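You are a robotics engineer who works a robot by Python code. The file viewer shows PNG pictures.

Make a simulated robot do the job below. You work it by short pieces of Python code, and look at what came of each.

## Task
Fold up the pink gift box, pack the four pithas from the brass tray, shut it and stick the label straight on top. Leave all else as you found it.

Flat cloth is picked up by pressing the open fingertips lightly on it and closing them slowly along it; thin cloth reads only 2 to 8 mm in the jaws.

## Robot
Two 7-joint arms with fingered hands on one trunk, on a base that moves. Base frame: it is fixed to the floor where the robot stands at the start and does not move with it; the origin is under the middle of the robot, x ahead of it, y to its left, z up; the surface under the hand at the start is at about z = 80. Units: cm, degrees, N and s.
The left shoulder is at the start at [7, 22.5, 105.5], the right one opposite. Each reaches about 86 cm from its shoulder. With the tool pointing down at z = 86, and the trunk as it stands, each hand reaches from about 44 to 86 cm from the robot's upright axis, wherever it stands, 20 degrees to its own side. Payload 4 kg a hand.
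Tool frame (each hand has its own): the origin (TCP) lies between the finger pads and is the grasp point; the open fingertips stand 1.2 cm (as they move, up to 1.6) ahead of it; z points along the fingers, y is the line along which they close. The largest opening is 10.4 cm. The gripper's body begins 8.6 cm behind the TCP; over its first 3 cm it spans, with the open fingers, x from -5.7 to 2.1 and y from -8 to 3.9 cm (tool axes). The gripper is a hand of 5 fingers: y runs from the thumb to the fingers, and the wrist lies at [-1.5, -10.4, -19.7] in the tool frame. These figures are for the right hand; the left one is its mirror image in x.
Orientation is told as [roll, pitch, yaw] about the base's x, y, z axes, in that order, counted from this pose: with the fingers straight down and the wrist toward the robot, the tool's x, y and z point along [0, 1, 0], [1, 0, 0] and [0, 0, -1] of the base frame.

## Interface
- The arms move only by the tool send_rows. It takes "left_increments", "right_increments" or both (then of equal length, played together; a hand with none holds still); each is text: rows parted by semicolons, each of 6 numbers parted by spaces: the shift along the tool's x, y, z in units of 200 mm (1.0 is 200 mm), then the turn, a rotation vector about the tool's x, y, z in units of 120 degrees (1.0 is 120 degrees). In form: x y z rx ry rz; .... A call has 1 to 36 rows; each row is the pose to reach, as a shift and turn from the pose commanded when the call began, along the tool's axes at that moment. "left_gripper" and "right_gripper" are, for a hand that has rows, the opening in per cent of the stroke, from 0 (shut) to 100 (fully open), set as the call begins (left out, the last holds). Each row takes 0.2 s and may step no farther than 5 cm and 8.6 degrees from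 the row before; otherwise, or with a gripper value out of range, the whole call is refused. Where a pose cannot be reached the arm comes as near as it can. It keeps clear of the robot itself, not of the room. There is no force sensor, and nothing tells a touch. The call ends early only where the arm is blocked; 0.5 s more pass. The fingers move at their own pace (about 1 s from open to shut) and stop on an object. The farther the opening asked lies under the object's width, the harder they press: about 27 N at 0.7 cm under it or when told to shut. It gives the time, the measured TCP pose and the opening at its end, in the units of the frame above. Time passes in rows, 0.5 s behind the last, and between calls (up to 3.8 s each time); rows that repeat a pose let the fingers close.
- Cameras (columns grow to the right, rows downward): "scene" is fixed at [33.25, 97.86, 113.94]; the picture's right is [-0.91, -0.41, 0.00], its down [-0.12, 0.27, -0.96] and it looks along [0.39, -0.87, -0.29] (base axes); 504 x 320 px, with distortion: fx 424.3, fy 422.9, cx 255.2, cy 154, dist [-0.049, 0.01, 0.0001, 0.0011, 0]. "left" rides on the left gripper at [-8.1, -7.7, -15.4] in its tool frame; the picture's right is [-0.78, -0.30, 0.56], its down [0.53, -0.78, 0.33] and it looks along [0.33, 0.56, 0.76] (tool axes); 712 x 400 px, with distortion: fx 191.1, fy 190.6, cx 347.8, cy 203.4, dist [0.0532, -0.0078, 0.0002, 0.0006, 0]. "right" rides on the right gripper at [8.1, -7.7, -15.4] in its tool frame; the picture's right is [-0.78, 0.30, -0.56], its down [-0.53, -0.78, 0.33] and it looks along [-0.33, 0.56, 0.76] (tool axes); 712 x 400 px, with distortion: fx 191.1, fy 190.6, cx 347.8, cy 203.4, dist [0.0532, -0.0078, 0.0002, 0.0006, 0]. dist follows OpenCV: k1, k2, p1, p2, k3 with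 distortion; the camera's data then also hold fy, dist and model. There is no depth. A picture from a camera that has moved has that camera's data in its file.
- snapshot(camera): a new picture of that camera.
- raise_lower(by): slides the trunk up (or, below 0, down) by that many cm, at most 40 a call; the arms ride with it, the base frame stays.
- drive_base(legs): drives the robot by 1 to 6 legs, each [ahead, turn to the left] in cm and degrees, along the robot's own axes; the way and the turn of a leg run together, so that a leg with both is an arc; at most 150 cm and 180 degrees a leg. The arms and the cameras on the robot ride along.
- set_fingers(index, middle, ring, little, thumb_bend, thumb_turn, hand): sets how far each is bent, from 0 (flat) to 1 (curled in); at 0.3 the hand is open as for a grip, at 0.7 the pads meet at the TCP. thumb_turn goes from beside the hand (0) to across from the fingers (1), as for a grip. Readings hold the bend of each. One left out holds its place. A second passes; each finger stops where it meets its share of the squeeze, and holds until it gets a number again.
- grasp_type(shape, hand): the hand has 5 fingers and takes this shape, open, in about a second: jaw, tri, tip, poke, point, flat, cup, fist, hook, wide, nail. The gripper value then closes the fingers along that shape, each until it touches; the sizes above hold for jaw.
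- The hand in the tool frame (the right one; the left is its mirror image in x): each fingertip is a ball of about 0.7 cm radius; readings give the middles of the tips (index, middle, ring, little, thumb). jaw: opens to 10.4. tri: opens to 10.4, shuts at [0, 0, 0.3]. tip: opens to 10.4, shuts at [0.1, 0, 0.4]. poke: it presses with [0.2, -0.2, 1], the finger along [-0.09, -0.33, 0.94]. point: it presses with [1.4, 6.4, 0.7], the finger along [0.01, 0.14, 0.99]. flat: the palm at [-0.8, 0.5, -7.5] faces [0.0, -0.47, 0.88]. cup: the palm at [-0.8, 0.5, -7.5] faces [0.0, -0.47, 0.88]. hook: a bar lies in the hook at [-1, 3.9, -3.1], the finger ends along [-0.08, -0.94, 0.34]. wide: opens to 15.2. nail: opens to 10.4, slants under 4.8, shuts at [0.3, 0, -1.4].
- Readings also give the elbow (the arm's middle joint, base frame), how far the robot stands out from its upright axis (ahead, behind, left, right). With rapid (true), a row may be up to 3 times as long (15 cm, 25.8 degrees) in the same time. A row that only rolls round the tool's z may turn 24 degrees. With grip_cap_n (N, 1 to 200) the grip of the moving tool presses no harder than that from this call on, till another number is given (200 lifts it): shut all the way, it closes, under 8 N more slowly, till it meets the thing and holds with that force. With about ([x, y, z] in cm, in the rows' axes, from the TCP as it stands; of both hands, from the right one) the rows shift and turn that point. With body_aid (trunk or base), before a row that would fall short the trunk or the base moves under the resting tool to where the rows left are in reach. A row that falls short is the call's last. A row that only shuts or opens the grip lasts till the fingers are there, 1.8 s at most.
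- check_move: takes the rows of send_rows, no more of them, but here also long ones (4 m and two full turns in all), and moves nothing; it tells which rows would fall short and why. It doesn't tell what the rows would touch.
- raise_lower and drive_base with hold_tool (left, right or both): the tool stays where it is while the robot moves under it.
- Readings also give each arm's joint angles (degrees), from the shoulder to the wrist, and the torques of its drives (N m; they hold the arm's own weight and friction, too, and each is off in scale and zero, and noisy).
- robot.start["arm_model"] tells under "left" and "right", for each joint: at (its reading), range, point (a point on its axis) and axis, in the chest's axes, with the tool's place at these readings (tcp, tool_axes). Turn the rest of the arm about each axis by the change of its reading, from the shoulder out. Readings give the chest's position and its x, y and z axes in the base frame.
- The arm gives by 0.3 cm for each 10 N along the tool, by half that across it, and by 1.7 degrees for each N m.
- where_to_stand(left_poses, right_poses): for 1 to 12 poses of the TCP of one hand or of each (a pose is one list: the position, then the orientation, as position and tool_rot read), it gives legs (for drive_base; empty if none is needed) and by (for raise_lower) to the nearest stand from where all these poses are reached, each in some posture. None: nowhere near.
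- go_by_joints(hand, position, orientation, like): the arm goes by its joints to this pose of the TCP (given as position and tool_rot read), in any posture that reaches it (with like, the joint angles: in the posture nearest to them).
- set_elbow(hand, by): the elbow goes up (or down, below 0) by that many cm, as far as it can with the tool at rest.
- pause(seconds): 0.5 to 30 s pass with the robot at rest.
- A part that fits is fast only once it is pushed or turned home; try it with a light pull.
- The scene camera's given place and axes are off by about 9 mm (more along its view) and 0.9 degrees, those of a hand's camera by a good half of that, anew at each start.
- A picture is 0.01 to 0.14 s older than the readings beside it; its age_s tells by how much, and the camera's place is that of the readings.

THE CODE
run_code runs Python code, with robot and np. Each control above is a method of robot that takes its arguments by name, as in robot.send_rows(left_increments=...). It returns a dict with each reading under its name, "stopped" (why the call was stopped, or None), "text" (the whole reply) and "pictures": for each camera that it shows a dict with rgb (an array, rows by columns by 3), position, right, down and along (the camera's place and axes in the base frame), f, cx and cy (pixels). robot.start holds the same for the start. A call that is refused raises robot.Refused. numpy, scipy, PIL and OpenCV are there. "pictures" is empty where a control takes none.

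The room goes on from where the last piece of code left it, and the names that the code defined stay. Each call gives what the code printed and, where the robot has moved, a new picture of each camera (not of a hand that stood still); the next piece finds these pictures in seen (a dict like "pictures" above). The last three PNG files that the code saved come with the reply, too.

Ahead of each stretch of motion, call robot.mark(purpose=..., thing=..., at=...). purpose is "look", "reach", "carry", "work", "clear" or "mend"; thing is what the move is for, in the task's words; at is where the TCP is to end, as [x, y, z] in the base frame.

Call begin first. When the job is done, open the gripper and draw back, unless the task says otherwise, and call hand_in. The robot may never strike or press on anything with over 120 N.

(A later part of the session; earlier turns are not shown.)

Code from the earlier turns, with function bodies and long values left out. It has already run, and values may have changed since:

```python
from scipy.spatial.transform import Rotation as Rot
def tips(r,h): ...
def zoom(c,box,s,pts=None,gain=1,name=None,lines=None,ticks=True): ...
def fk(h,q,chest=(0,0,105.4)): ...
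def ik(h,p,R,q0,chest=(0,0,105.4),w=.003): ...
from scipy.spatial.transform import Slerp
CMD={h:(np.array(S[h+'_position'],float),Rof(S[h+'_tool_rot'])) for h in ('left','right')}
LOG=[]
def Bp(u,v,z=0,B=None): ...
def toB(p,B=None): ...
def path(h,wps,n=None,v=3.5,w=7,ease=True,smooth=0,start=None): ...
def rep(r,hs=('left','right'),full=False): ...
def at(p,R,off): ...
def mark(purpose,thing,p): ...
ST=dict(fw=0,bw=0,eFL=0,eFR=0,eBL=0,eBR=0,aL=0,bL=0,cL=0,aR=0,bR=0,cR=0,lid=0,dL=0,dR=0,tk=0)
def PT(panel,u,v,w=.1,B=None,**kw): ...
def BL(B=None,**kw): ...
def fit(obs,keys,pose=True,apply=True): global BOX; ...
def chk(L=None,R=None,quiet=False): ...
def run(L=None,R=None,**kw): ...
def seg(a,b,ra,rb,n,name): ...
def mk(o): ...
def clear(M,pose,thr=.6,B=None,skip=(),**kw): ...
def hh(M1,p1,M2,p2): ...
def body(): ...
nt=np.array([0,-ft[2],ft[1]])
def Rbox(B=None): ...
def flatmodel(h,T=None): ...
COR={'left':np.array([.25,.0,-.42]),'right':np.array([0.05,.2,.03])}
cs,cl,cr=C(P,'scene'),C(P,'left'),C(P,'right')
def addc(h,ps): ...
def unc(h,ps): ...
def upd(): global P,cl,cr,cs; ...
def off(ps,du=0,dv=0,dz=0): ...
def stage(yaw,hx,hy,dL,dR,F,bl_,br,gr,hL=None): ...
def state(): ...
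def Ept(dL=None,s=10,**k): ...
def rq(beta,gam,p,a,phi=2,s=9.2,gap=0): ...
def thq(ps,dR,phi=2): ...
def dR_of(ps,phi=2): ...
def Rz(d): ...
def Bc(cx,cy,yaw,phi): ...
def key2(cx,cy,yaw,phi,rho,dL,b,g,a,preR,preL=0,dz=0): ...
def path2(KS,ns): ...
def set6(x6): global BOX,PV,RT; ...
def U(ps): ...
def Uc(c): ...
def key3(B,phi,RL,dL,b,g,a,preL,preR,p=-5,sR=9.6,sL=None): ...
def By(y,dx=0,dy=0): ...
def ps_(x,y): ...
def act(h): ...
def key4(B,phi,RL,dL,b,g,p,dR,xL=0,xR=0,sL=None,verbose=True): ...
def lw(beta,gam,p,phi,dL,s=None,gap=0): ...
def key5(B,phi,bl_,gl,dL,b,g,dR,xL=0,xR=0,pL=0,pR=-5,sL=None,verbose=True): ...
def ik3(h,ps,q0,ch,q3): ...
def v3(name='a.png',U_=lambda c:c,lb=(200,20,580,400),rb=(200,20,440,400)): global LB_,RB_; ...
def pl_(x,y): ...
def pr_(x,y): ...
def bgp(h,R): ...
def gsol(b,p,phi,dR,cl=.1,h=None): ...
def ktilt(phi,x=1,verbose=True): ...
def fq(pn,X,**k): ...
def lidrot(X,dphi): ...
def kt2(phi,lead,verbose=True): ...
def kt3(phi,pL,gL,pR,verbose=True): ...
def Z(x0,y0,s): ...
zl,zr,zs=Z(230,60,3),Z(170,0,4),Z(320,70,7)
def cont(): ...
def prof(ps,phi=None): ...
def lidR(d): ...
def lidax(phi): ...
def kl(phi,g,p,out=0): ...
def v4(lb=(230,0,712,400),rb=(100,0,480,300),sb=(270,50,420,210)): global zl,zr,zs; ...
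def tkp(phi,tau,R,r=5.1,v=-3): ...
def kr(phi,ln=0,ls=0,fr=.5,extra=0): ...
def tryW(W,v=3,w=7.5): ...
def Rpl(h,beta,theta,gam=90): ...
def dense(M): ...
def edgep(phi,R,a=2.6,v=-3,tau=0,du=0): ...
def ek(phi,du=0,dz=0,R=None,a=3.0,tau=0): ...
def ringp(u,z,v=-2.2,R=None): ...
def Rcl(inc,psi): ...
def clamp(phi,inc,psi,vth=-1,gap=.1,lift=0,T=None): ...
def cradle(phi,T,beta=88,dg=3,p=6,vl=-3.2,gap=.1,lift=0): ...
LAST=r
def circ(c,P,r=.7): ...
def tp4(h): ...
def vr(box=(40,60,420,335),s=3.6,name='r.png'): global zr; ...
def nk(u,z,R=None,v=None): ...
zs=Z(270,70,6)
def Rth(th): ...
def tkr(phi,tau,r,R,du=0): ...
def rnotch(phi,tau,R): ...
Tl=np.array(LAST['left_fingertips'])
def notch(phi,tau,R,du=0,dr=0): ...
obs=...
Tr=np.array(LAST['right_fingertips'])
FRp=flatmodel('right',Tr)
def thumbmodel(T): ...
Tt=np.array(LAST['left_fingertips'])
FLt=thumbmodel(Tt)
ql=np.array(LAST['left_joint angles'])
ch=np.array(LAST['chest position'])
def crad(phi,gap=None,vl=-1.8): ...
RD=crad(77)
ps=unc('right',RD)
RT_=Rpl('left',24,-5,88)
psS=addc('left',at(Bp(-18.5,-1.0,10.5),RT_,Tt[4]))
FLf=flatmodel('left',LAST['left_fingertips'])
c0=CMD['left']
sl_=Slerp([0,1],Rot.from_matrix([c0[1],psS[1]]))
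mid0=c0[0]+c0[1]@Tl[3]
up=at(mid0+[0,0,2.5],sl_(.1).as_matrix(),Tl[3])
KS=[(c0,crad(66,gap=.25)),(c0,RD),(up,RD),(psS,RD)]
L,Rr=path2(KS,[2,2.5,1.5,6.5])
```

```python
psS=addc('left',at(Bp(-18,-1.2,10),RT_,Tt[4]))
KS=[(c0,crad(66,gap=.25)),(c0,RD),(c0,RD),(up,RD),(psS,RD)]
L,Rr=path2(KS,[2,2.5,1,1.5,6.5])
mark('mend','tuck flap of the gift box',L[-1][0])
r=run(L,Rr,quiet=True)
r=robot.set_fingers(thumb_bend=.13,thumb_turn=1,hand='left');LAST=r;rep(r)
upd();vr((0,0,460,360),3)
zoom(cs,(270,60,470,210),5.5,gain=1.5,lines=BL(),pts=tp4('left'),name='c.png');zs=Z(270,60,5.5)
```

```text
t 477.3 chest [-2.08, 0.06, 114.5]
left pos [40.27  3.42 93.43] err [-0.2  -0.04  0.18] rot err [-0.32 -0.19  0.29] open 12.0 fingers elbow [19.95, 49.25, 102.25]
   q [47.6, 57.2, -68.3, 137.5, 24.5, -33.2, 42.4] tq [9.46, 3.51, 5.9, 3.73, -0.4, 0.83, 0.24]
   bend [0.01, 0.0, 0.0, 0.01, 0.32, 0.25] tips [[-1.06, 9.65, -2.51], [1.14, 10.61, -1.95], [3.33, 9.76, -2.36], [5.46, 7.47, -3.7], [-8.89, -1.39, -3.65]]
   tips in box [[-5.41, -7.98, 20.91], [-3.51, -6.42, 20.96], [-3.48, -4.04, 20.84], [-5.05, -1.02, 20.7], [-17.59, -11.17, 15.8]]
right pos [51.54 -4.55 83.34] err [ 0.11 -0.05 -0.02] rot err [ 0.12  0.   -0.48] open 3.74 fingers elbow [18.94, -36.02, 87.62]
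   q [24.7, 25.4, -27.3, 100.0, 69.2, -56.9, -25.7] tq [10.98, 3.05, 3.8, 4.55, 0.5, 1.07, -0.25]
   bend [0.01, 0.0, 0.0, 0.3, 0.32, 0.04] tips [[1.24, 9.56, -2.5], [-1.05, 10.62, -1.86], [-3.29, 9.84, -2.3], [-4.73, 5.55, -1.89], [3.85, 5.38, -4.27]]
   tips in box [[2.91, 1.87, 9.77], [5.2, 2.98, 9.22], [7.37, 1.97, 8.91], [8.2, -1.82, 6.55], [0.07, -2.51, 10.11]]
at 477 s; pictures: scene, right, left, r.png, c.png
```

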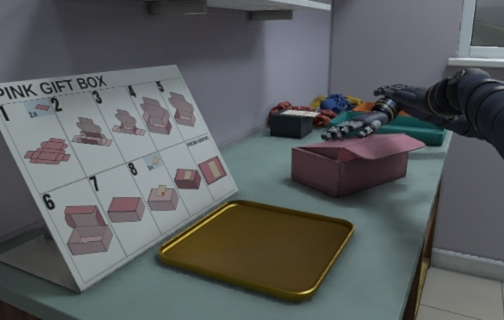

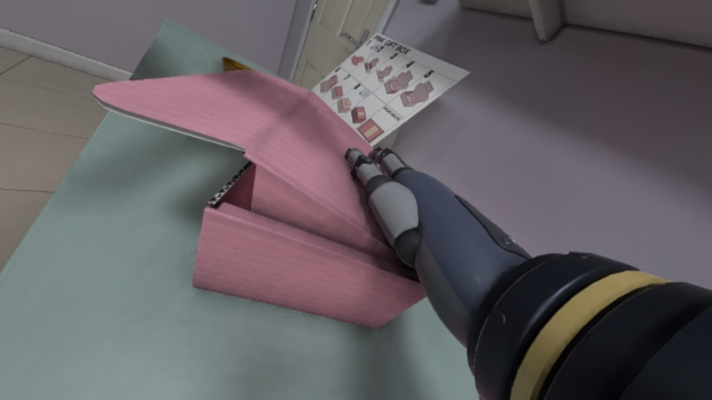

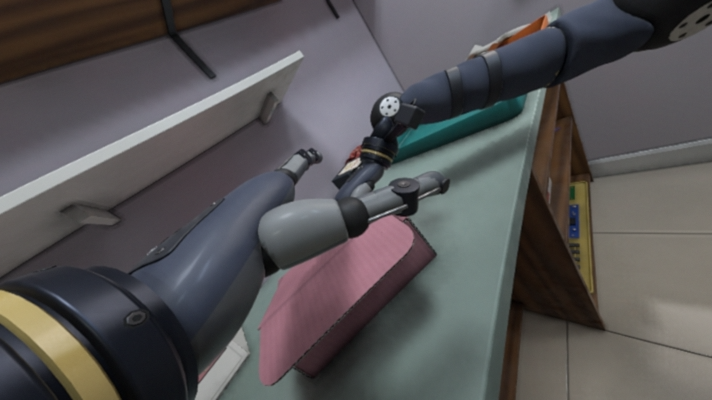

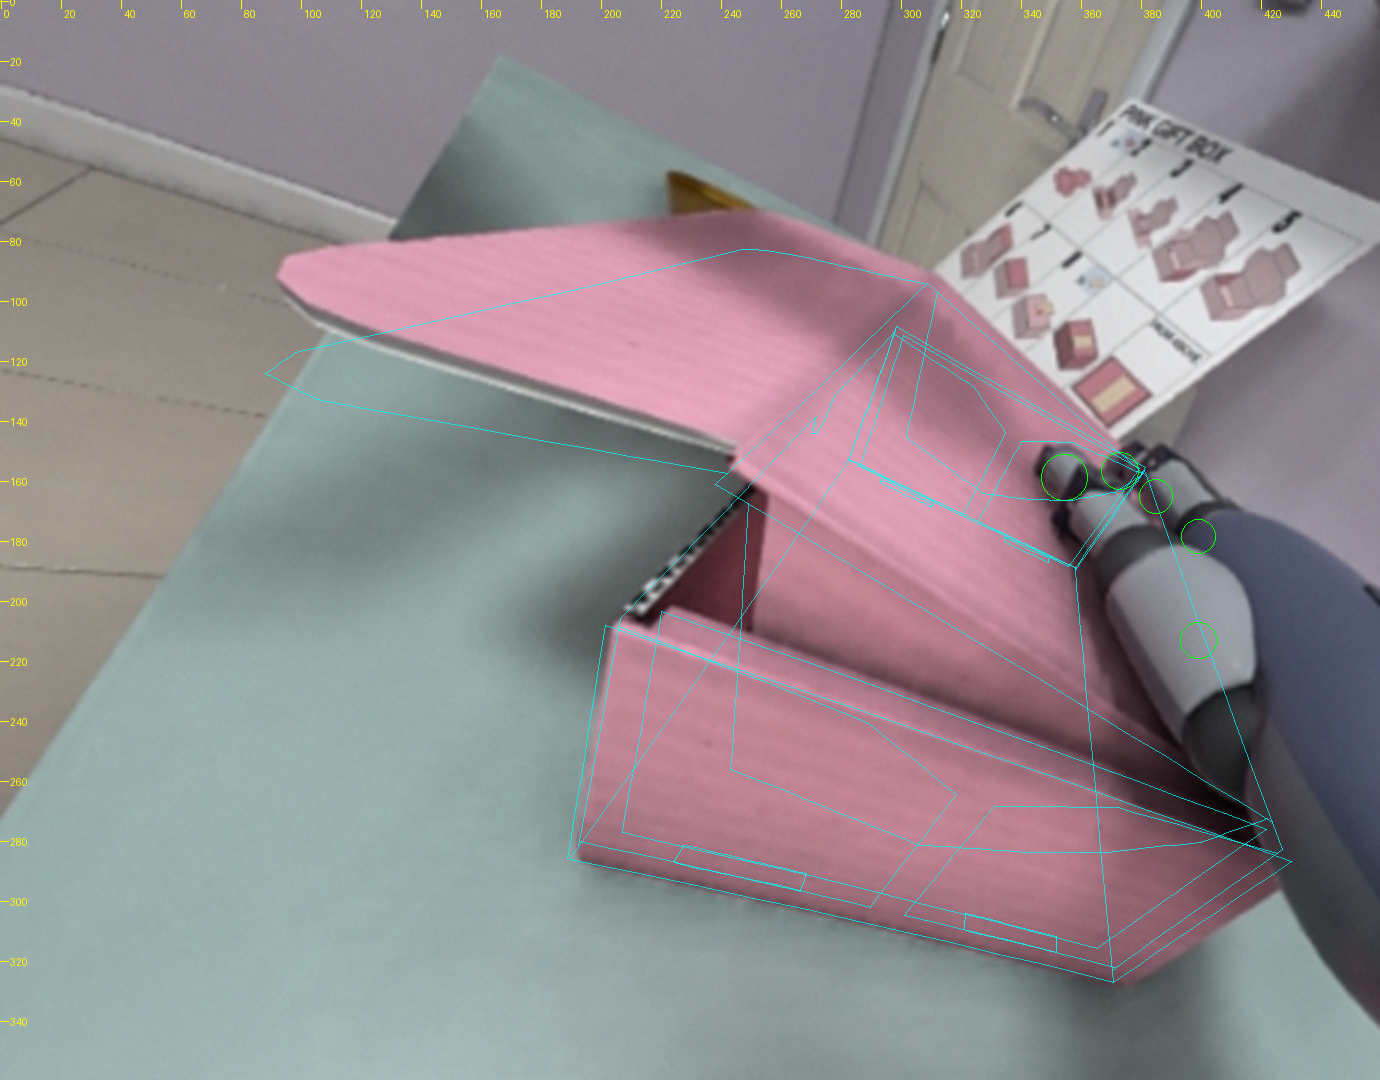

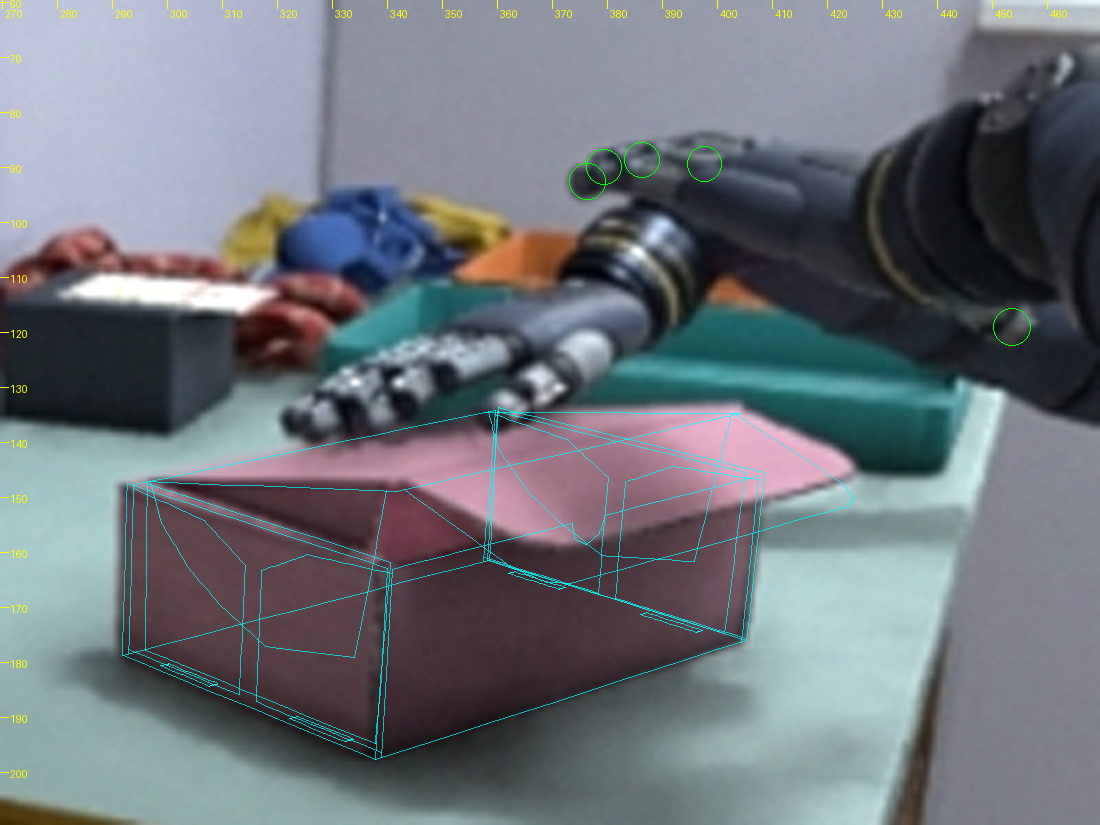

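```python
print(r['text'])
```

```text
time_s: 477.3
left_position: [40.27, 3.42, 93.43]
left_tool_rot: [0.0, -33.3, -52.9]
left_opening: 12.0
left_shape: fingers
left_bend: [0.01, 0.0, 0.0, 0.01, 0.32, 0.25]
left_fingertips: [[-1.06, 9.65, -2.51], [1.14, 10.61, -1.95], [3.33, 9.76, -2.36], [5.46, 7.47, -3.7], [-8.89, -1.39, -3.65]]
left_joint angles: [47.6, 57.2, -68.3, 137.5, 24.5, -33.2, 42.4]
left_joint torques: [9.46, 3.51, 5.9, 3.73, -0.4, 0.83, 0.24]
left_elbow: [19.95, 49.25, 102.25]
right_position: [51.54, -4.55, 83.34]
right_tool_rot: [11.0, -24.0, 53.2]
right_opening: 3.74
right_shape: fingers
right_bend: [0.01, 0.0, 0.0, 0.3, 0.32, 0.04]
right_fingertips: [[1.24, 9.56, -2.5], [-1.05, 10.62, -1.86], [-3.29, 9.84, -2.3], [-4.73, 5.55, -1.89], [3.85, 5.38, -4.27]]
right_joint angles: [24.7, 25.4, -27.3, 100.0, 69.2, -56.9, -25.7]
right_joint torques: [10.98, 3.05, 3.8, 4.55, 0.5, 1.07, -0.25]
right_elbow: [18.94, -36.02, 87.62]
trunk travel left (down, up): [-64.1, 29.9]
robot x, y, heading: [-1.98, 0.13, 0.1]
stands out: [62.5, 27.0, 56.3, 43.5]
chest position: [-2.08, 0.06, 114.5]
chest axes: [[1.0, -0.0002, 0.0], [0.0002, 1.0, 0.0], [0.0, 0.0, 1.0]]
at 477 s; pictures: none, as the robot has not moved
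```

```python
s=robot.snapshot(camera='left');print({k:v for k,v in s.items() if k in('time_s','left_bend','left_fingertips','left_shape')})
seen_=set()
for r_ in LOG:
    for h in('left','right'):
        if h+'_bend' in r_:
            k=(h,r_[h+'_shape'],round(r_[h+'_opening']/2),round(r_[h+'_bend'][4],1),round(r_[h+'_bend'][5],1))
            if k not in seen_: seen_.add(k);print(r_['time_s'],h,r_[h+'_shape'],r_[h+'_opening'],r_[h+'_bend'],r_[h+'_fingertips'][4])
```

```text
{}
6.3 left jaw 2.07 [0.62, 0.62, 0.62, 0.62, 0.62, 1.0] [0.05, -1.79, 0.35]
6.3 right nail 4.32 [0.62, 0.93, 0.95, 0.96, 0.41, 1.0] [0.08, -2.9, -1.46]
20.7 left jaw 6.29 [0.46, 0.46, 0.46, 0.46, 0.46, 1.0] [0.01, -3.91, 0.3]
23.0 left jaw 9.09 [0.35, 0.35, 0.34, 0.35, 0.36, 0.99] [0.26, -4.85, 0.5]
27.1 left jaw 9.57 [0.33, 0.34, 0.34, 0.35, 0.33, 0.98] [-0.05, -5.51, 0.4]
34.7 left jaw 7.9 [0.4, 0.41, 0.4, 0.4, 0.39, 0.99] [-0.03, -4.66, 0.33]
46.9 left flat 9.6 [0.01, 0.0, 0.0, 0.03, 0.7, 0.0] [-4.09, 5.54, -4.7]
46.9 right flat 0.02 [0.0, 0.0, 0.0, 0.01, 0.7, 0.0] [3.98, 5.67, -4.73]
54.7 left flat 0.0 [0.0, 0.0, 0.0, 0.02, 0.32, 0.0] [-4.07, 5.66, -4.69]
56.4 left flat 9.6 [0.01, 0.03, 0.0, 0.01, 0.32, 0.0] [-4.07, 5.66, -4.69]
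56.4 right flat 9.6 [0.0, 0.0, 0.0, 0.01, 0.7, 0.0] [4.0, 5.75, -4.64]
77.2 right jaw 7.12 [0.34, 0.47, 0.43, 0.47, 0.46, 0.99] [-0.01, -3.82, 0.37]
78.0 right jaw 5.92 [0.34, 0.56, 0.52, 0.44, 0.5, 1.0] [0.06, -3.11, 0.33]
80.7 right jaw 2.87 [0.46, 0.69, 0.57, 0.46, 0.65, 1.0] [0.04, -0.52, 0.12]
87.5 right fingers 0.01 [0.71, 0.73, 0.58, 0.46, 0.67, 1.0] [0.6, -0.72, 0.12]
92.9 right fingers 0.01 [0.69, 0.57, 0.58, 0.46, 0.77, 1.0] [0.23, -0.36, -0.01]
100.8 right jaw 4.69 [0.52, 0.52, 0.52, 0.52, 0.52, 1.0] [0.01, -3.1, 0.3]
107.5 right flat 0.0 [0.0, 0.0, 0.01, 0.01, 0.32, 0.0] [4.01, 5.63, -4.67]
109.4 left flat 9.57 [0.0, 0.0, 0.0, 0.0, 0.75, 0.0] [-3.0, 5.85, -4.82]
176.6 right flat 9.6 [0.0, 0.0, 0.0, 0.01, 0.32, 0.0] [4.0, 5.7, -4.68]
204.0 right jaw 3.47 [0.61, 0.57, 0.47, 0.56, 0.58, 1.0] [0.19, -2.12, 0.19]
212.4 right jaw 6.52 [0.46, 0.46, 0.46, 0.46, 0.44, 0.99] [-0.01, -3.91, 0.38]
220.8 left jaw 3.61 [0.56, 0.57, 0.56, 0.57, 0.56, 1.0] [-0.08, -2.55, 0.35]
220.8 right jaw 10.29 [0.31, 0.31, 0.3, 0.3, 0.3, 0.97] [0.0, -5.87, 0.21]
244.8 left fingers 4.55 [0.56, 0.56, 0.63, 0.5, 0.49, 1.0] [0.01, -3.73, 0.25]
244.8 right fingers 6.47 [0.31, 0.3, 0.3, 0.3, 0.58, 0.98] [0.37, -2.31, 0.34]
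252.4 right wide 15.22 [0.14, 0.16, 0.13, 0.0, 0.0, 1.0] [-0.05, -8.46, -1.55]
257.7 right wide 12.16 [0.38, 0.35, 0.36, 0.36, 0.0, 1.0] [-0.08, -7.91, -1.12]
259.0 left fingers 5.94 [0.58, 0.51, 0.57, 0.5, 0.41, 0.99] [-0.02, -5.04, 0.27]
261.1 left fingers 5.42 [0.59, 0.64, 0.57, 0.5, 0.45, 0.97] [-0.45, -4.57, 0.39]
262.9 right fingers 14.56 [0.13, 0.35, 0.38, 0.39, 0.0, 1.0] [-0.16, -7.96, -1.28]
268.6 left jaw 0.32 [0.71, 0.71, 0.67, 0.71, 0.61, 1.0] [-0.12, -1.7, 0.26]
268.6 right fingers 12.99 [0.28, 0.35, 0.38, 0.39, 0.0, 1.0] [-0.33, -8.14, -1.32]
270.5 right jaw 10.2 [0.3, 0.3, 0.31, 0.33, 0.18, 0.98] [-0.03, -6.22, 0.1]
317.6 right jaw 1.61 [0.66, 0.65, 0.65, 0.66, 0.63, 1.0] [0.05, -1.24, 0.11]
324.1 right jaw 0.83 [0.71, 0.71, 0.7, 0.71, 0.63, 1.0] [0.22, -1.15, 0.11]
394.6 right jaw 8.38 [0.38, 0.38, 0.38, 0.38, 0.38, 0.99] [0.0, -4.97, 0.27]
395.5 left flat 0.0 [0.01, 0.01, 0.03, 0.07, 0.34, 0.12] [-4.81, 5.21, -4.44]
396.4 right flat 9.57 [0.03, 0.04, 0.06, 0.06, 0.33, 0.2] [4.67, 5.24, -4.47]
407.0 left flat 0.0 [0.0, 0.0, 0.01, 0.01, 0.7, 0.0] [-4.12, 5.54, -4.71]
461.5 right fingers 3.65 [0.01, 0.0, 0.0, 0.3, 0.32, 0.1] [3.79, 5.53, -4.29]
466.7 right fingers 3.75 [0.01, 0.0, 0.0, 0.29, 0.32, 0.04] [3.85, 5.38, -4.27]
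at 477 s; pictures: none, as the robot has not moved
```

```python
upd();zoom(cl,(150,60,560,400),2.6,gain=1.5,pts=tp4('left'),lines=BL(),name='l.png')
print([k for k in robot.start.keys()])
print(robot.set_fingers.__doc__)
```

```text
['stopped', 'text', 'time_s', 'left_position', 'left_tool_rot', 'left_opening', 'left_shape', 'left_bend', 'left_fingertips', 'left_joint angles', 'left_joint torques', 'left_elbow', 'right_position', 'right_tool_rot', 'right_opening', 'right_shape', 'right_bend', 'right_fingertips', 'right_joint angles', 'right_joint torques', 'right_elbow', 'trunk travel left (down, up)', 'robot x, y, heading', 'stands out', 'chest position', 'chest axes', 'pictures', 'arm_model']
None
at 477 s; pictures: l.png
```

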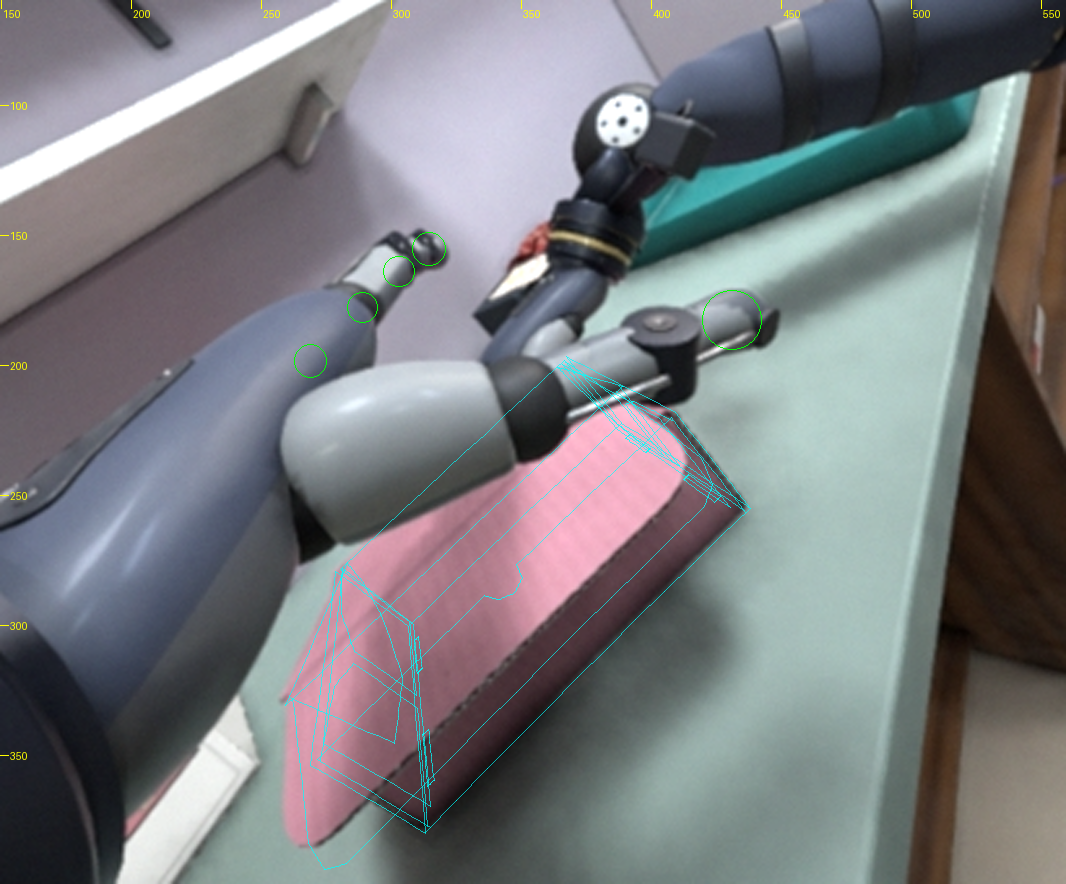

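```python
r=robot.grasp_type(shape='wide',hand='left');LAST=r;rep(r,['left'])
upd();vr((0,0,460,360),3)
zoom(cs,(270,60,504,210),5,gain=1.5,lines=BL(),pts=tp4('left'),name='c.png');zs=Z(270,60,5)
zoom(cl,(150,60,560,400),2.6,gain=1.5,pts=tp4('left'),lines=BL(),name='l.png');zl=Z(150,60,2.6)
```

```text
t 478.2 chest [-2.08, 0.06, 114.5]
left pos [40.27  3.42 93.43] err [-0.2  -0.04  0.18] rot err [-0.32 -0.19  0.29] open 15.12 wide elbow [19.95, 49.25, 102.25]
   q [47.7, 57.2, -68.4, 137.5, 24.6, -33.2, 42.4] tq [9.77, 3.05, 6.06, 3.77, -0.46, 0.73, 0.19]
   bend [0.14, 0.16, 0.1, 0.02, 0.0, 1.0] tips [[-0.56, 8.31, -1.55], [1.08, 8.31, -1.35], [2.78, 8.72, -1.81], [4.51, 7.54, -3.59], [-0.29, -8.28, -1.41]]
   tips in box [[-5.75, -7.29, 19.37], [-4.99, -5.83, 19.2], [-4.22, -4.31, 19.81], [-5.32, -1.93, 20.65], [-18.26, -1.48, 10.14]]
at 478 s; pictures: scene, left, r.png, c.png, l.png
```

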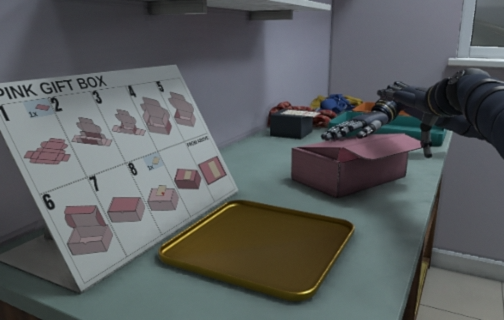

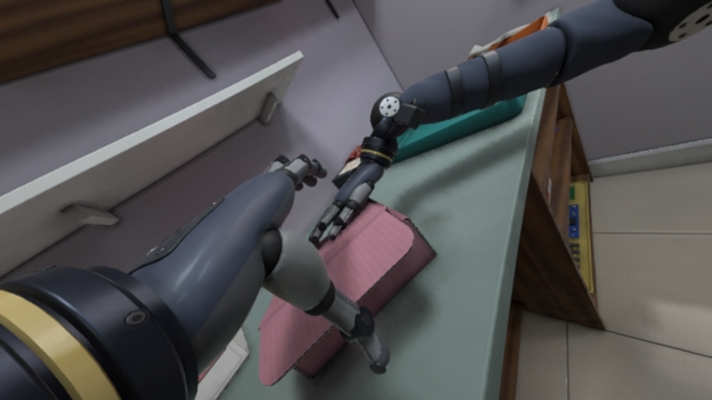

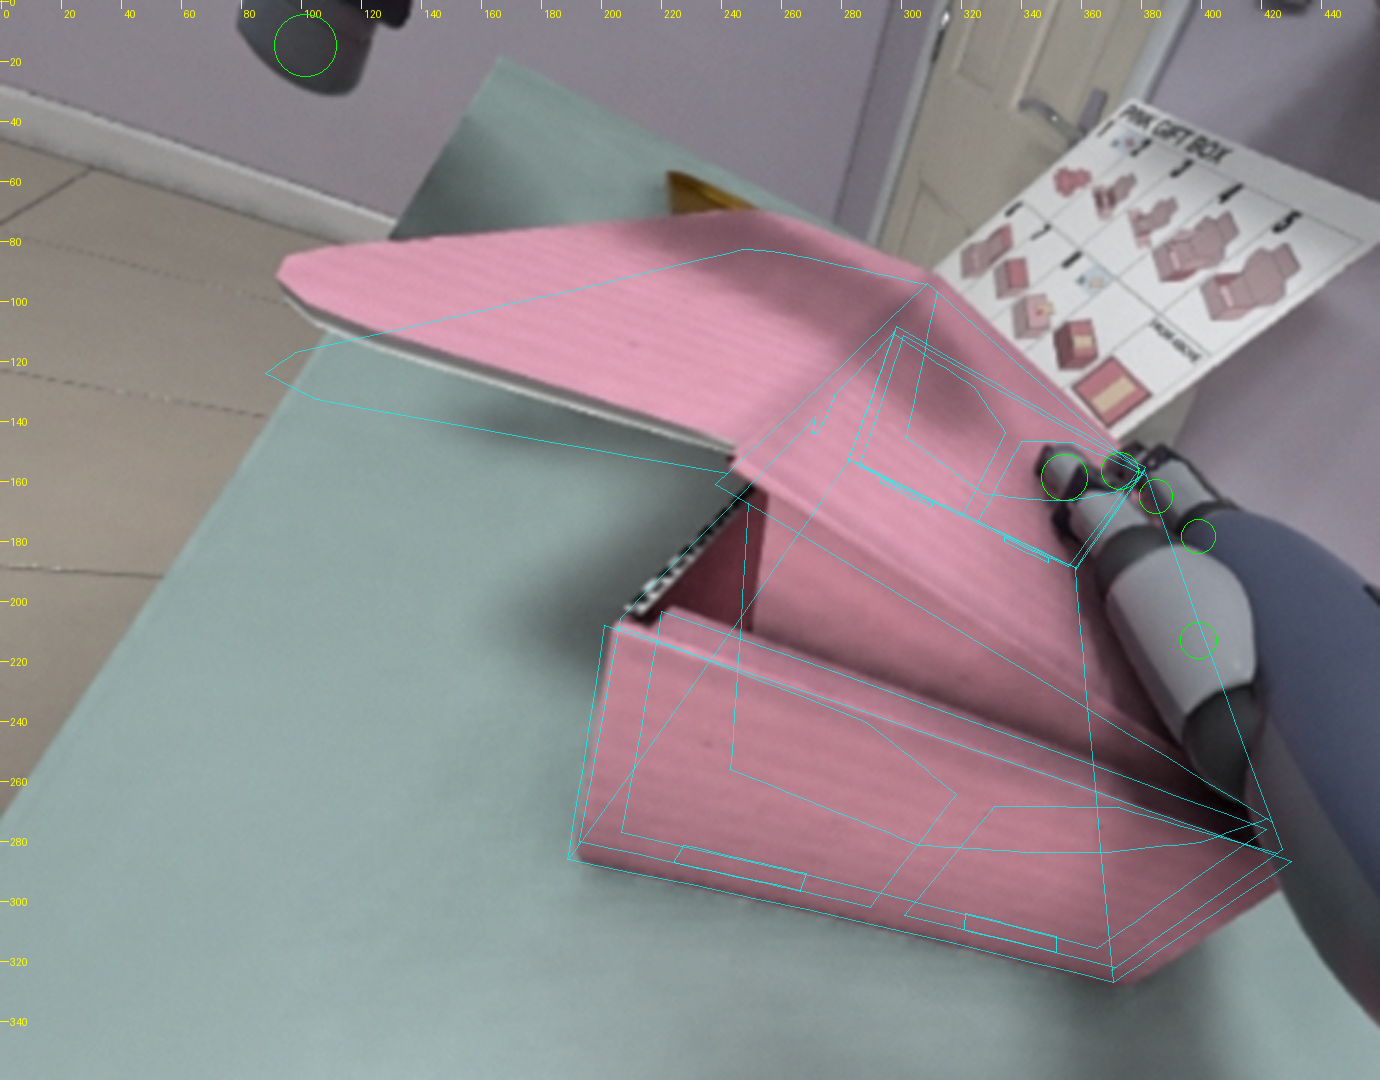

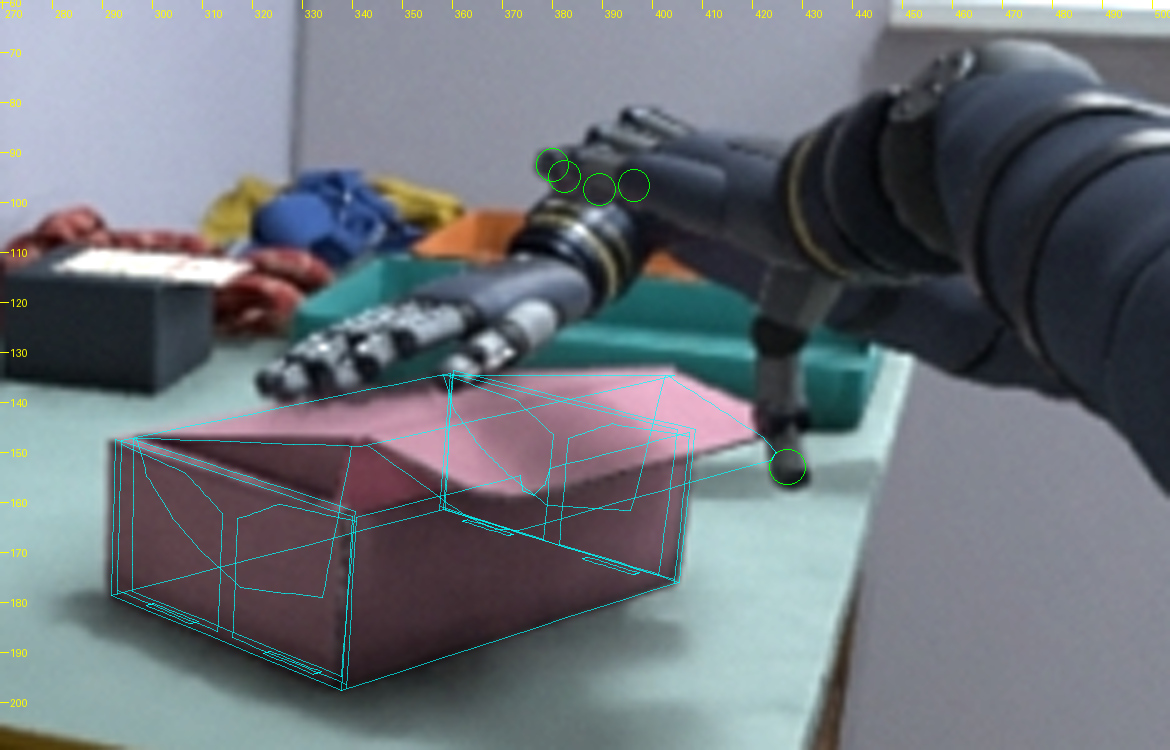

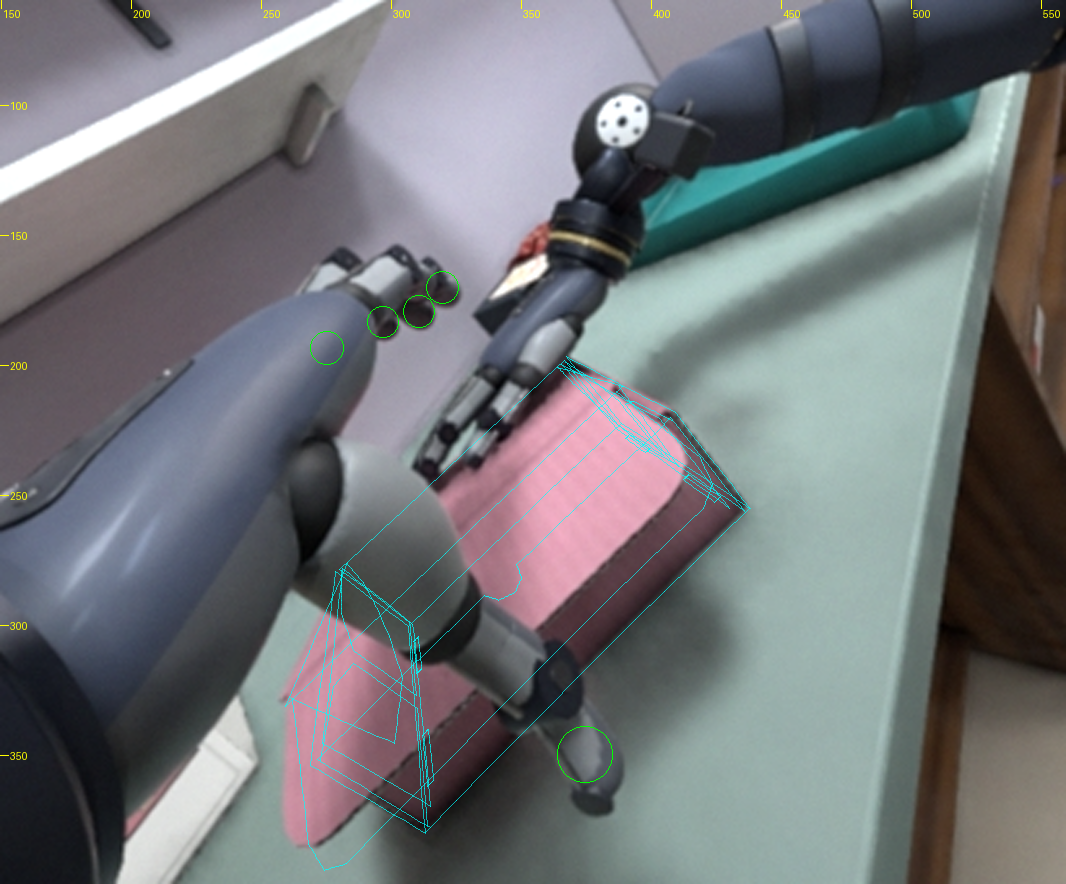

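```python
ST.update(lid=77,tk=21)
obs=[(cr,'lid',(28.85,-10.6),zr(732,462)),(cr,'tk',(35.6,-8.6,-.05),zr(287,258)),(cr,'tk',((35.6,-8,-.05),(35.6,8,-.05)),zr(560,225)),(cr,'tk',((29,-10.15,.1),(34,-10.07,.1)),zr(420,362)),(cr,'tk',((29,-10.15,.1),(34,-10.07,.1)),zr(620,420)),
(cr,'owR',(-7.28,-19.17,0),zr(612,626)),(cr,'base',(-7.3,-11.7,0),zr(577,862)),(cr,'base',(7.3,-11.7,0),zr(1128,984)),(cr,'lid',(28.85,10.6),zr(935,272)),
(cs,'lid',(28.85,10.6),zs(355,438)),(cs,'base',(-7.3,11.7,0),zs(335,688)),(cs,'base',(7.3,11.7,0),zs(108,595)),(cs,'base',(-7.3,-11.7,0),zs(684,585)),(cl,'tk',((35.6,-8,-.05),(35.6,8,-.05)),zl(600,565)),(cl,'tk',((35.6,-8,-.05),(35.6,8,-.05)),zl(400,762)),(cl,'base',(-7.3,-11.7,0),zl(748,510))]
fit(obs,['lid','tk']);print('edge',toB(PT('tk',35.6,0,0)))
r=robot.set_fingers(thumb_bend=.2,hand='left');LAST=r;rep(r,['left'])
upd()
zoom(cs,(370,90,480,180),10,gain=2.2,pts=tp4('left'),lines=[[tips(LAST,'left')[4]+[0,0,z] for z in(-2,9)]],name='c.png')
zoom(cl,(240,200,440,400),5,gain=1.7,pts=tp4('left'),lines=[[tips(LAST,'left')[4]+[0,0,z] for z in(-2,9)]],name='l.png')
```

```text
box [ 52.18   1.88  79.92 -28.89] {'lid': 77.2, 'tk': 23.0} res [0.9, 0.7, 0.9, 0.9, 0.4, 0.5, 2.0, 4.4, 1.0, 0.6, 1.4, 0.7, 1.3, 1.5, 0.9, 0.9]
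edge [-13.2    0.     9.53]
t 479.1 chest [-2.08, 0.06, 114.5]
left pos [40.27  3.42 93.44] err [-0.2  -0.04  0.19] rot err [-0.32 -0.19  0.29] open 13.49 fingers elbow [19.95, 49.25, 102.25]
   q [47.7, 57.2, -68.3, 137.5, 24.5, -33.2, 42.4] tq [9.01, 3.08, 5.87, 3.94, -0.39, 0.82, 0.19]
   bend [0.14, 0.16, 0.13, 0.0, 0.29, 1.0] tips [[-0.56, 8.31, -1.55], [1.07, 8.33, -1.33], [2.65, 8.26, -1.69], [4.55, 7.81, -3.82], [1.85, -6.45, -0.25]]
   tips in box [[-5.83, -7.4, 19.38], [-5.04, -5.96, 19.2], [-4.63, -4.42, 19.47], [-5.27, -2.05, 21.0], [-15.46, -0.47, 10.19]]
at 479 s; pictures: scene, left, c.png, l.png
```

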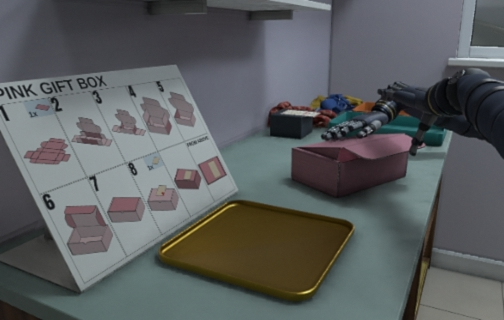

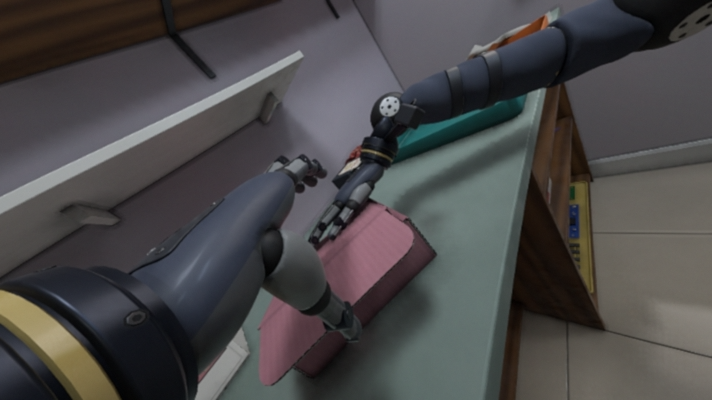

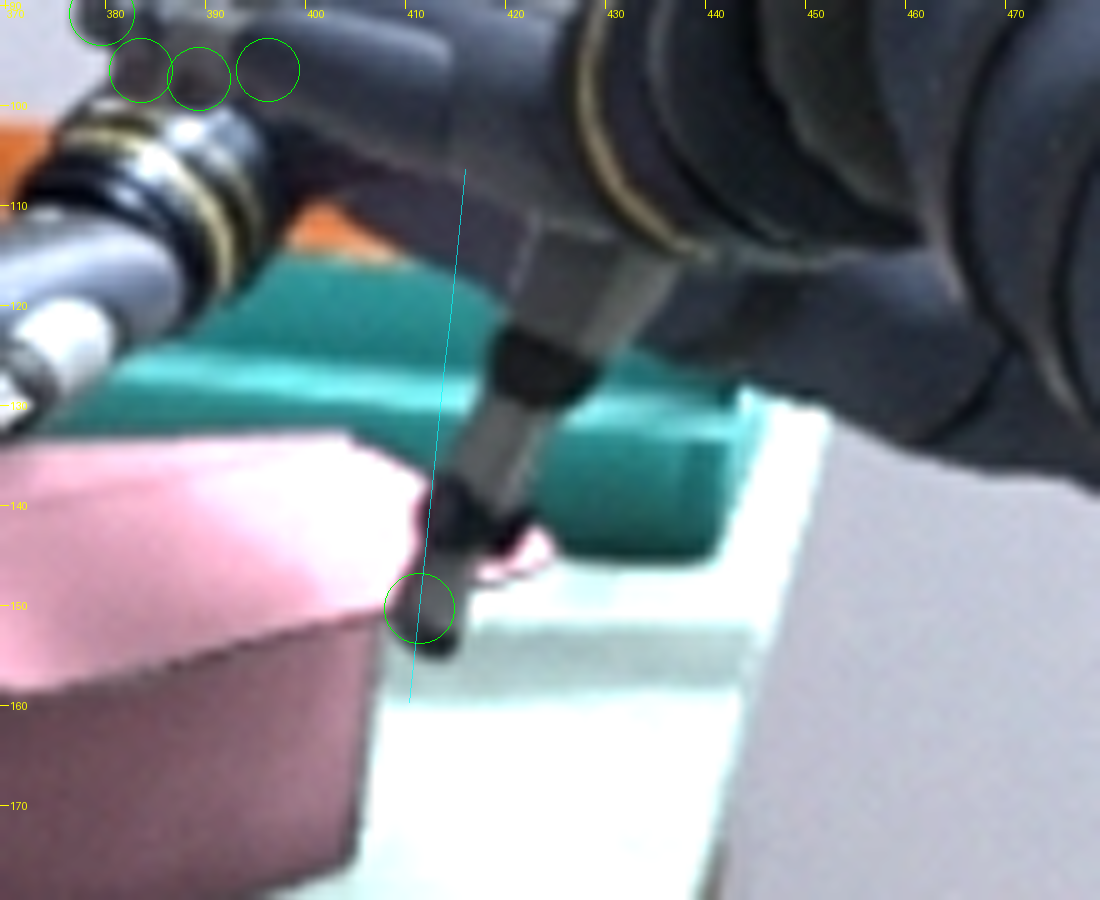

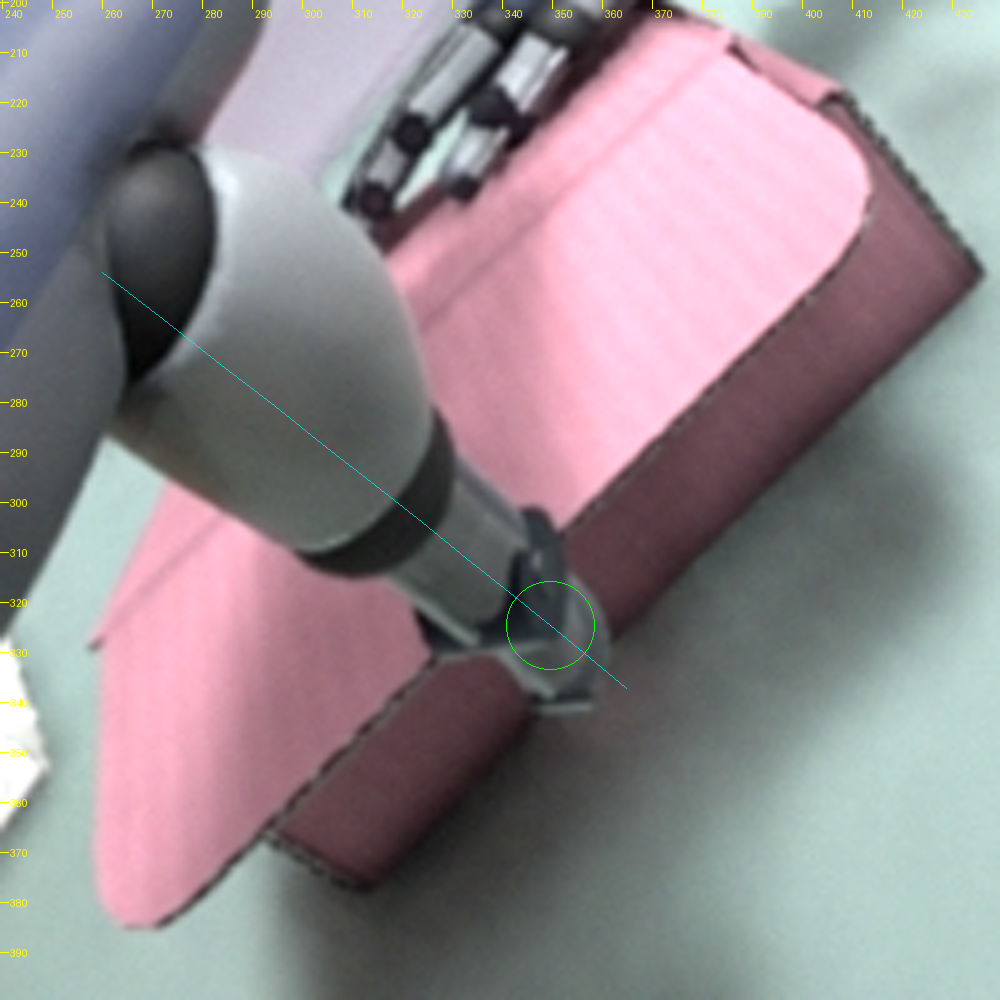

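```python
Tt=np.array(LAST['left_fingertips']);TH=Tt[4].copy();Rn=act('left')[1]
# thumb axis in the tool frame from the pictures
dvec=Rn.T@Rbox()@np.array([-.275,-.1,1]);dvec/=np.linalg.norm(dvec);dv2=Rn.T@Rbox()@np.array([-.34,-.15,1]);dv2/=np.linalg.norm(dv2)
IP=TH+dvec*2.1;MC=IP+dv2*3.3
def thumbmodel2(T):
    T=np.array(T,float);o=list(body())
    for nm,t,x,k in zip(('idx','mid','ring','lit'),T[:4],(-0.9,1.0,2.8,4.5),(1,1.12,1.02,.85)):
        m=np.array([x,2.4,-7.3]);d=t-m;nrm=np.array([0,d[2],-d[1]]);nrm/=np.linalg.norm(nrm);pip=m+d*.52+nrm*.9
        o+=seg(t,pip,.7,.85,6,nm)+seg(pip,m,.9,1.,5,nm+'2')
    o+=seg(TH,IP,.72,.72,8,'th')+seg(IP,MC,.78,.8,8,'th1')+seg(MC,(-.4,-2.4,-8.7),1.15,1.6,5,'th2');return mk(o)
FLt=thumbmodel2(Tt)
def alpha(R): d=Rbox().T@R@dvec;return 90+np.degrees(np.arctan2(-d[0],d[2]))
VT=-1.6
def thp(phi,tau,R,hh_=1.4,du=0,gap=0):
    e=toB(PT('tk',35.6,VT,.05,lid=phi,tk=tau));d=Rbox().T@R@dvec;dd=d/np.hypot(d[0],d[2]);n=np.array([dd[2],0,-dd[0]])
    p=e-dd*hh_-n*(.75+gap)+[du,0,0];return addc('left',at(Bp(*p),R,TH))
ql=np.array(LAST['left_joint angles']);ch=np.array(LAST['chest position'])
for b in (24,34):
  for phi,tau,th in ((77,23,-28),(76,35,-26),(73,45,-22),(64,67,-17),(59,80,-15),(55,106,-15)):
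    R=Rpl('left',b,th,88);ps=unc('left',thp(phi,tau,R));q,e=ik('left',*ps,ql,ch)
    print(b,tau,'alpha',round(alpha(R)),np.round(toB(ps[0]+R@TH),1),q.round(),round(e,2),clear(FLt,ps,1.,lid=phi,tk=tau),hh(FLt,ps,FRp,crad(phi-3))[0],'wrist',np.round(fk('left',q,ch)[2][5],1))
```

```text
24 23 alpha 128 [-12.9  -1.5   8. ] [ 12.  47. -45. 133.  -2. -12.  34.] 0.0 {'th1-tk-': -0.0, 'th-tk+': -0.2} 9.4 wrist [27.5 19.9 95.9]
24 35 alpha 126 [-12.6  -1.5   7. ] [ 14.  47. -48. 131.  -2. -13.  35.] 0.0 {'th1-tk-': 0.0, 'th-tk+': -0.2} 8.3 wrist [28.1 19.6 95.5]
24 45 alpha 122 [-12.1  -1.5   6.9] [ 22.  49. -53. 131.  -0. -18.  39.] 0.0 {'th1-tk-': 0.0, 'th-tk-': -0.2} 7.0 wrist [29.  19.1 96.6]
24 67 alpha 117 [-10.6  -1.5   7.7] [ 34.  49. -61. 130.   7. -24.  41.] 0.0 {'th1-tk-': 0.1, 'th-tk-': -0.2} 5.4 wrist [31.2 17.9 98.8]
24 80 alpha 115 [-9.4 -1.5  8.1] [ 39.  47. -64. 128.  11. -26.  41.] 0.0 {'th1-tk-': 0.1, 'th-tk-': -0.2} 4.7 wrist [32.6 17.2 99.7]
24 106 alpha 115 [-6.6 -1.5  7.6] [ 42.  44. -66. 122.  13. -25.  40.] 0.0 {'th-fw+': -0.2, 'th1-tk-': 0.2, 'th-tk-': -0.2} 3.4 wrist [35.  15.8 99.3]
34 23 alpha 129 [-12.9  -1.5   8. ] [ 24.  54. -56. 131.   6.  -6.  29.] 0.0 {'th1-tk-': -0.0, 'th-tk+': -0.2} 8.2 wrist [29.3 21.1 96.5]
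34 35 alpha 127 [-12.5  -1.5   7. ] [ 27.  54. -59. 129.   7.  -6.  30.] 0.0 {'th1-tk-': 0.0, 'th-tk+': -0.2} 7.5 wrist [29.9 20.8 96. ]
34 45 alpha 123 [-12.1  -1.5   6.9] [ 34.  54. -65. 129.  10. -10.  33.] 0.0 {'th1-tk-': 0.0, 'th-tk-': -0.2} 7.0 wrist [30.9 20.3 97. ]
34 67 alpha 118 [-10.6  -1.5   7.7] [ 46.  53. -73. 127.  18. -14.  34.] 0.0 {'th1-tk-': 0.1, 'th-tk-': -0.2} 5.7 wrist [33.  19.1 99.1]
34 80 alpha 116 [-9.4 -1.5  8.1] [ 52.  51. -76. 125.  22. -15.  34.] 0.0 {'th1-tk-': 0.1, 'th-tk-': -0.2} 5.0 wrist [ 34.4  18.3 100. ]
34 106 alpha 116 [-6.6 -1.5  7.6] [ 55.  47. -78. 120.  24. -14.  33.] 0.0 {'th-fw+': -0.2, 'th1-tk-': 0.2, 'th-tk-': -0.2} 3.5 wrist [36.9 16.9 99.5]
at 479 s; pictures: none, as the robot has not moved
```

```python
Tt=np.array([[-0.56,8.31,-1.55],[1.08,8.31,-1.35],[2.78,8.72,-1.81],[4.51,7.54,-3.59],[-0.29,-8.28,-1.41]]);TH=Tt[4].copy()
dvec=Rn.T@Rbox()@np.array([.28,0,1]);dvec/=np.linalg.norm(dvec);dv2=Rn.T@Rbox()@np.array([.19,0,1]);dv2/=np.linalg.norm(dv2)
IP=TH+dvec*2.1;MC=IP+dv2*3.3;FLt=thumbmodel2(Tt)
for phi,tau,th in ((77,23,-5),(76,35,-9),(73,45,-15),(64,67,-22),(59,80,-23),(55,106,-23)):
    R=Rpl('left',24,th,88);ps=unc('left',thp(phi,tau,R));q,e=ik('left',*ps,ql,ch)
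    print(tau,'alpha',round(alpha(R)),np.round(toB(ps[0]+R@TH),1),q.round(),round(e,2),clear(FLt,ps,1.,lid=phi,tk=tau),hh(FLt,ps,FRp,crad(phi-3))[0],'wrist',np.round(fk('left',q,ch)[2][5],1))
R=Rpl('left',24,-5,88)
A1=thp(77.2,23,R,hh_=1.5,gap=.4)
L=path('left',[off(A1,-1.2,0,.2),A1],n=7)
mark('reach','edge of the tuck flap',A1[0])
r=run(L,lg=100)
upd();vr((0,0,460,360),3)
zoom(cs,(340,90,460,190),9,gain=2,pts=tp4('left'),lines=BL(),name='c.png')
zoom(cl,(240,160,480,400),4,gain=1.7,pts=tp4('left'),lines=BL(),name='l.png')
```

```text
23 alpha 74 [-14.3  -1.6   8.4] [ 50.  51. -71. 129.  26. -32.  40.] 0.0 {'th1-tk-': 0.1, 'th-tk-': -0.2} 4.7 wrist [ 33.2  17.9 102.5]
35 alpha 78 [-13.8  -1.6   7.3] [ 45.  51. -68. 129.  19. -28.  41.] 0.0 {'th1-tk-': 0.2, 'th-tk-': -0.2} 4.5 wrist [ 32.8  18.1 100.7]
45 alpha 84 [-13.1  -1.6   7.2] [ 38.  50. -63. 128.  11. -24.  41.] 0.0 {'th1-tk-': 0.2, 'th-tk-': -0.2} 5.4 wrist [32.2 18.4 99.3]
67 alpha 91 [-11.3  -1.6   7.9] [ 32.  47. -57. 127.   5. -19.  39.] 0.0 {'th1-tk-': 0.2, 'th-tk-': -0.2} 6.6 wrist [32.6 18.2 98.4]
80 alpha 92 [-10.   -1.6   8.3] [ 33.  45. -58. 125.   6. -19.  39.] 0.0 {'th1-tk-': 0.2, 'th-tk-': -0.2} 6.6 wrist [33.5 17.7 98.6]
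106 alpha 92 [-7.3 -1.6  7.8] [ 37.  42. -60. 120.   7. -18.  38.] 0.0 {'th-fw-': -0.6, 'th1-tk-': 0.1, 'th-tk-': -0.1} 5.5 wrist [36.  16.3 98.1]
t 480.8 chest [-2.08, 0.06, 114.5]
left pos [43.46  1.63 91.64] err [-0.15  0.03  0.16] rot err [-0.32 -0.2   0.07] open 15.2 wide elbow [22.21, 47.01, 100.96]
   q [48.9, 51.5, -70.0, 129.9, 25.2, -31.6, 39.9] tq [10.85, 2.43, 6.32, 3.96, -0.39, 0.79, 0.21]
   bend [0.14, 0.16, 0.13, 0.0, 0.0, 1.0] tips [[-0.56, 8.31, -1.55], [1.07, 8.33, -1.33], [2.67, 8.4, -1.62], [4.48, 7.59, -3.63], [0.03, -8.42, -1.52]]
   tips in box [[-2.17, -7.42, 17.58], [-1.38, -5.99, 17.4], [-0.82, -4.49, 17.69], [-1.71, -2.11, 18.92], [-14.69, -1.2, 8.37]]
at 481 s; pictures: scene, left, r.png, c.png, l.png
```

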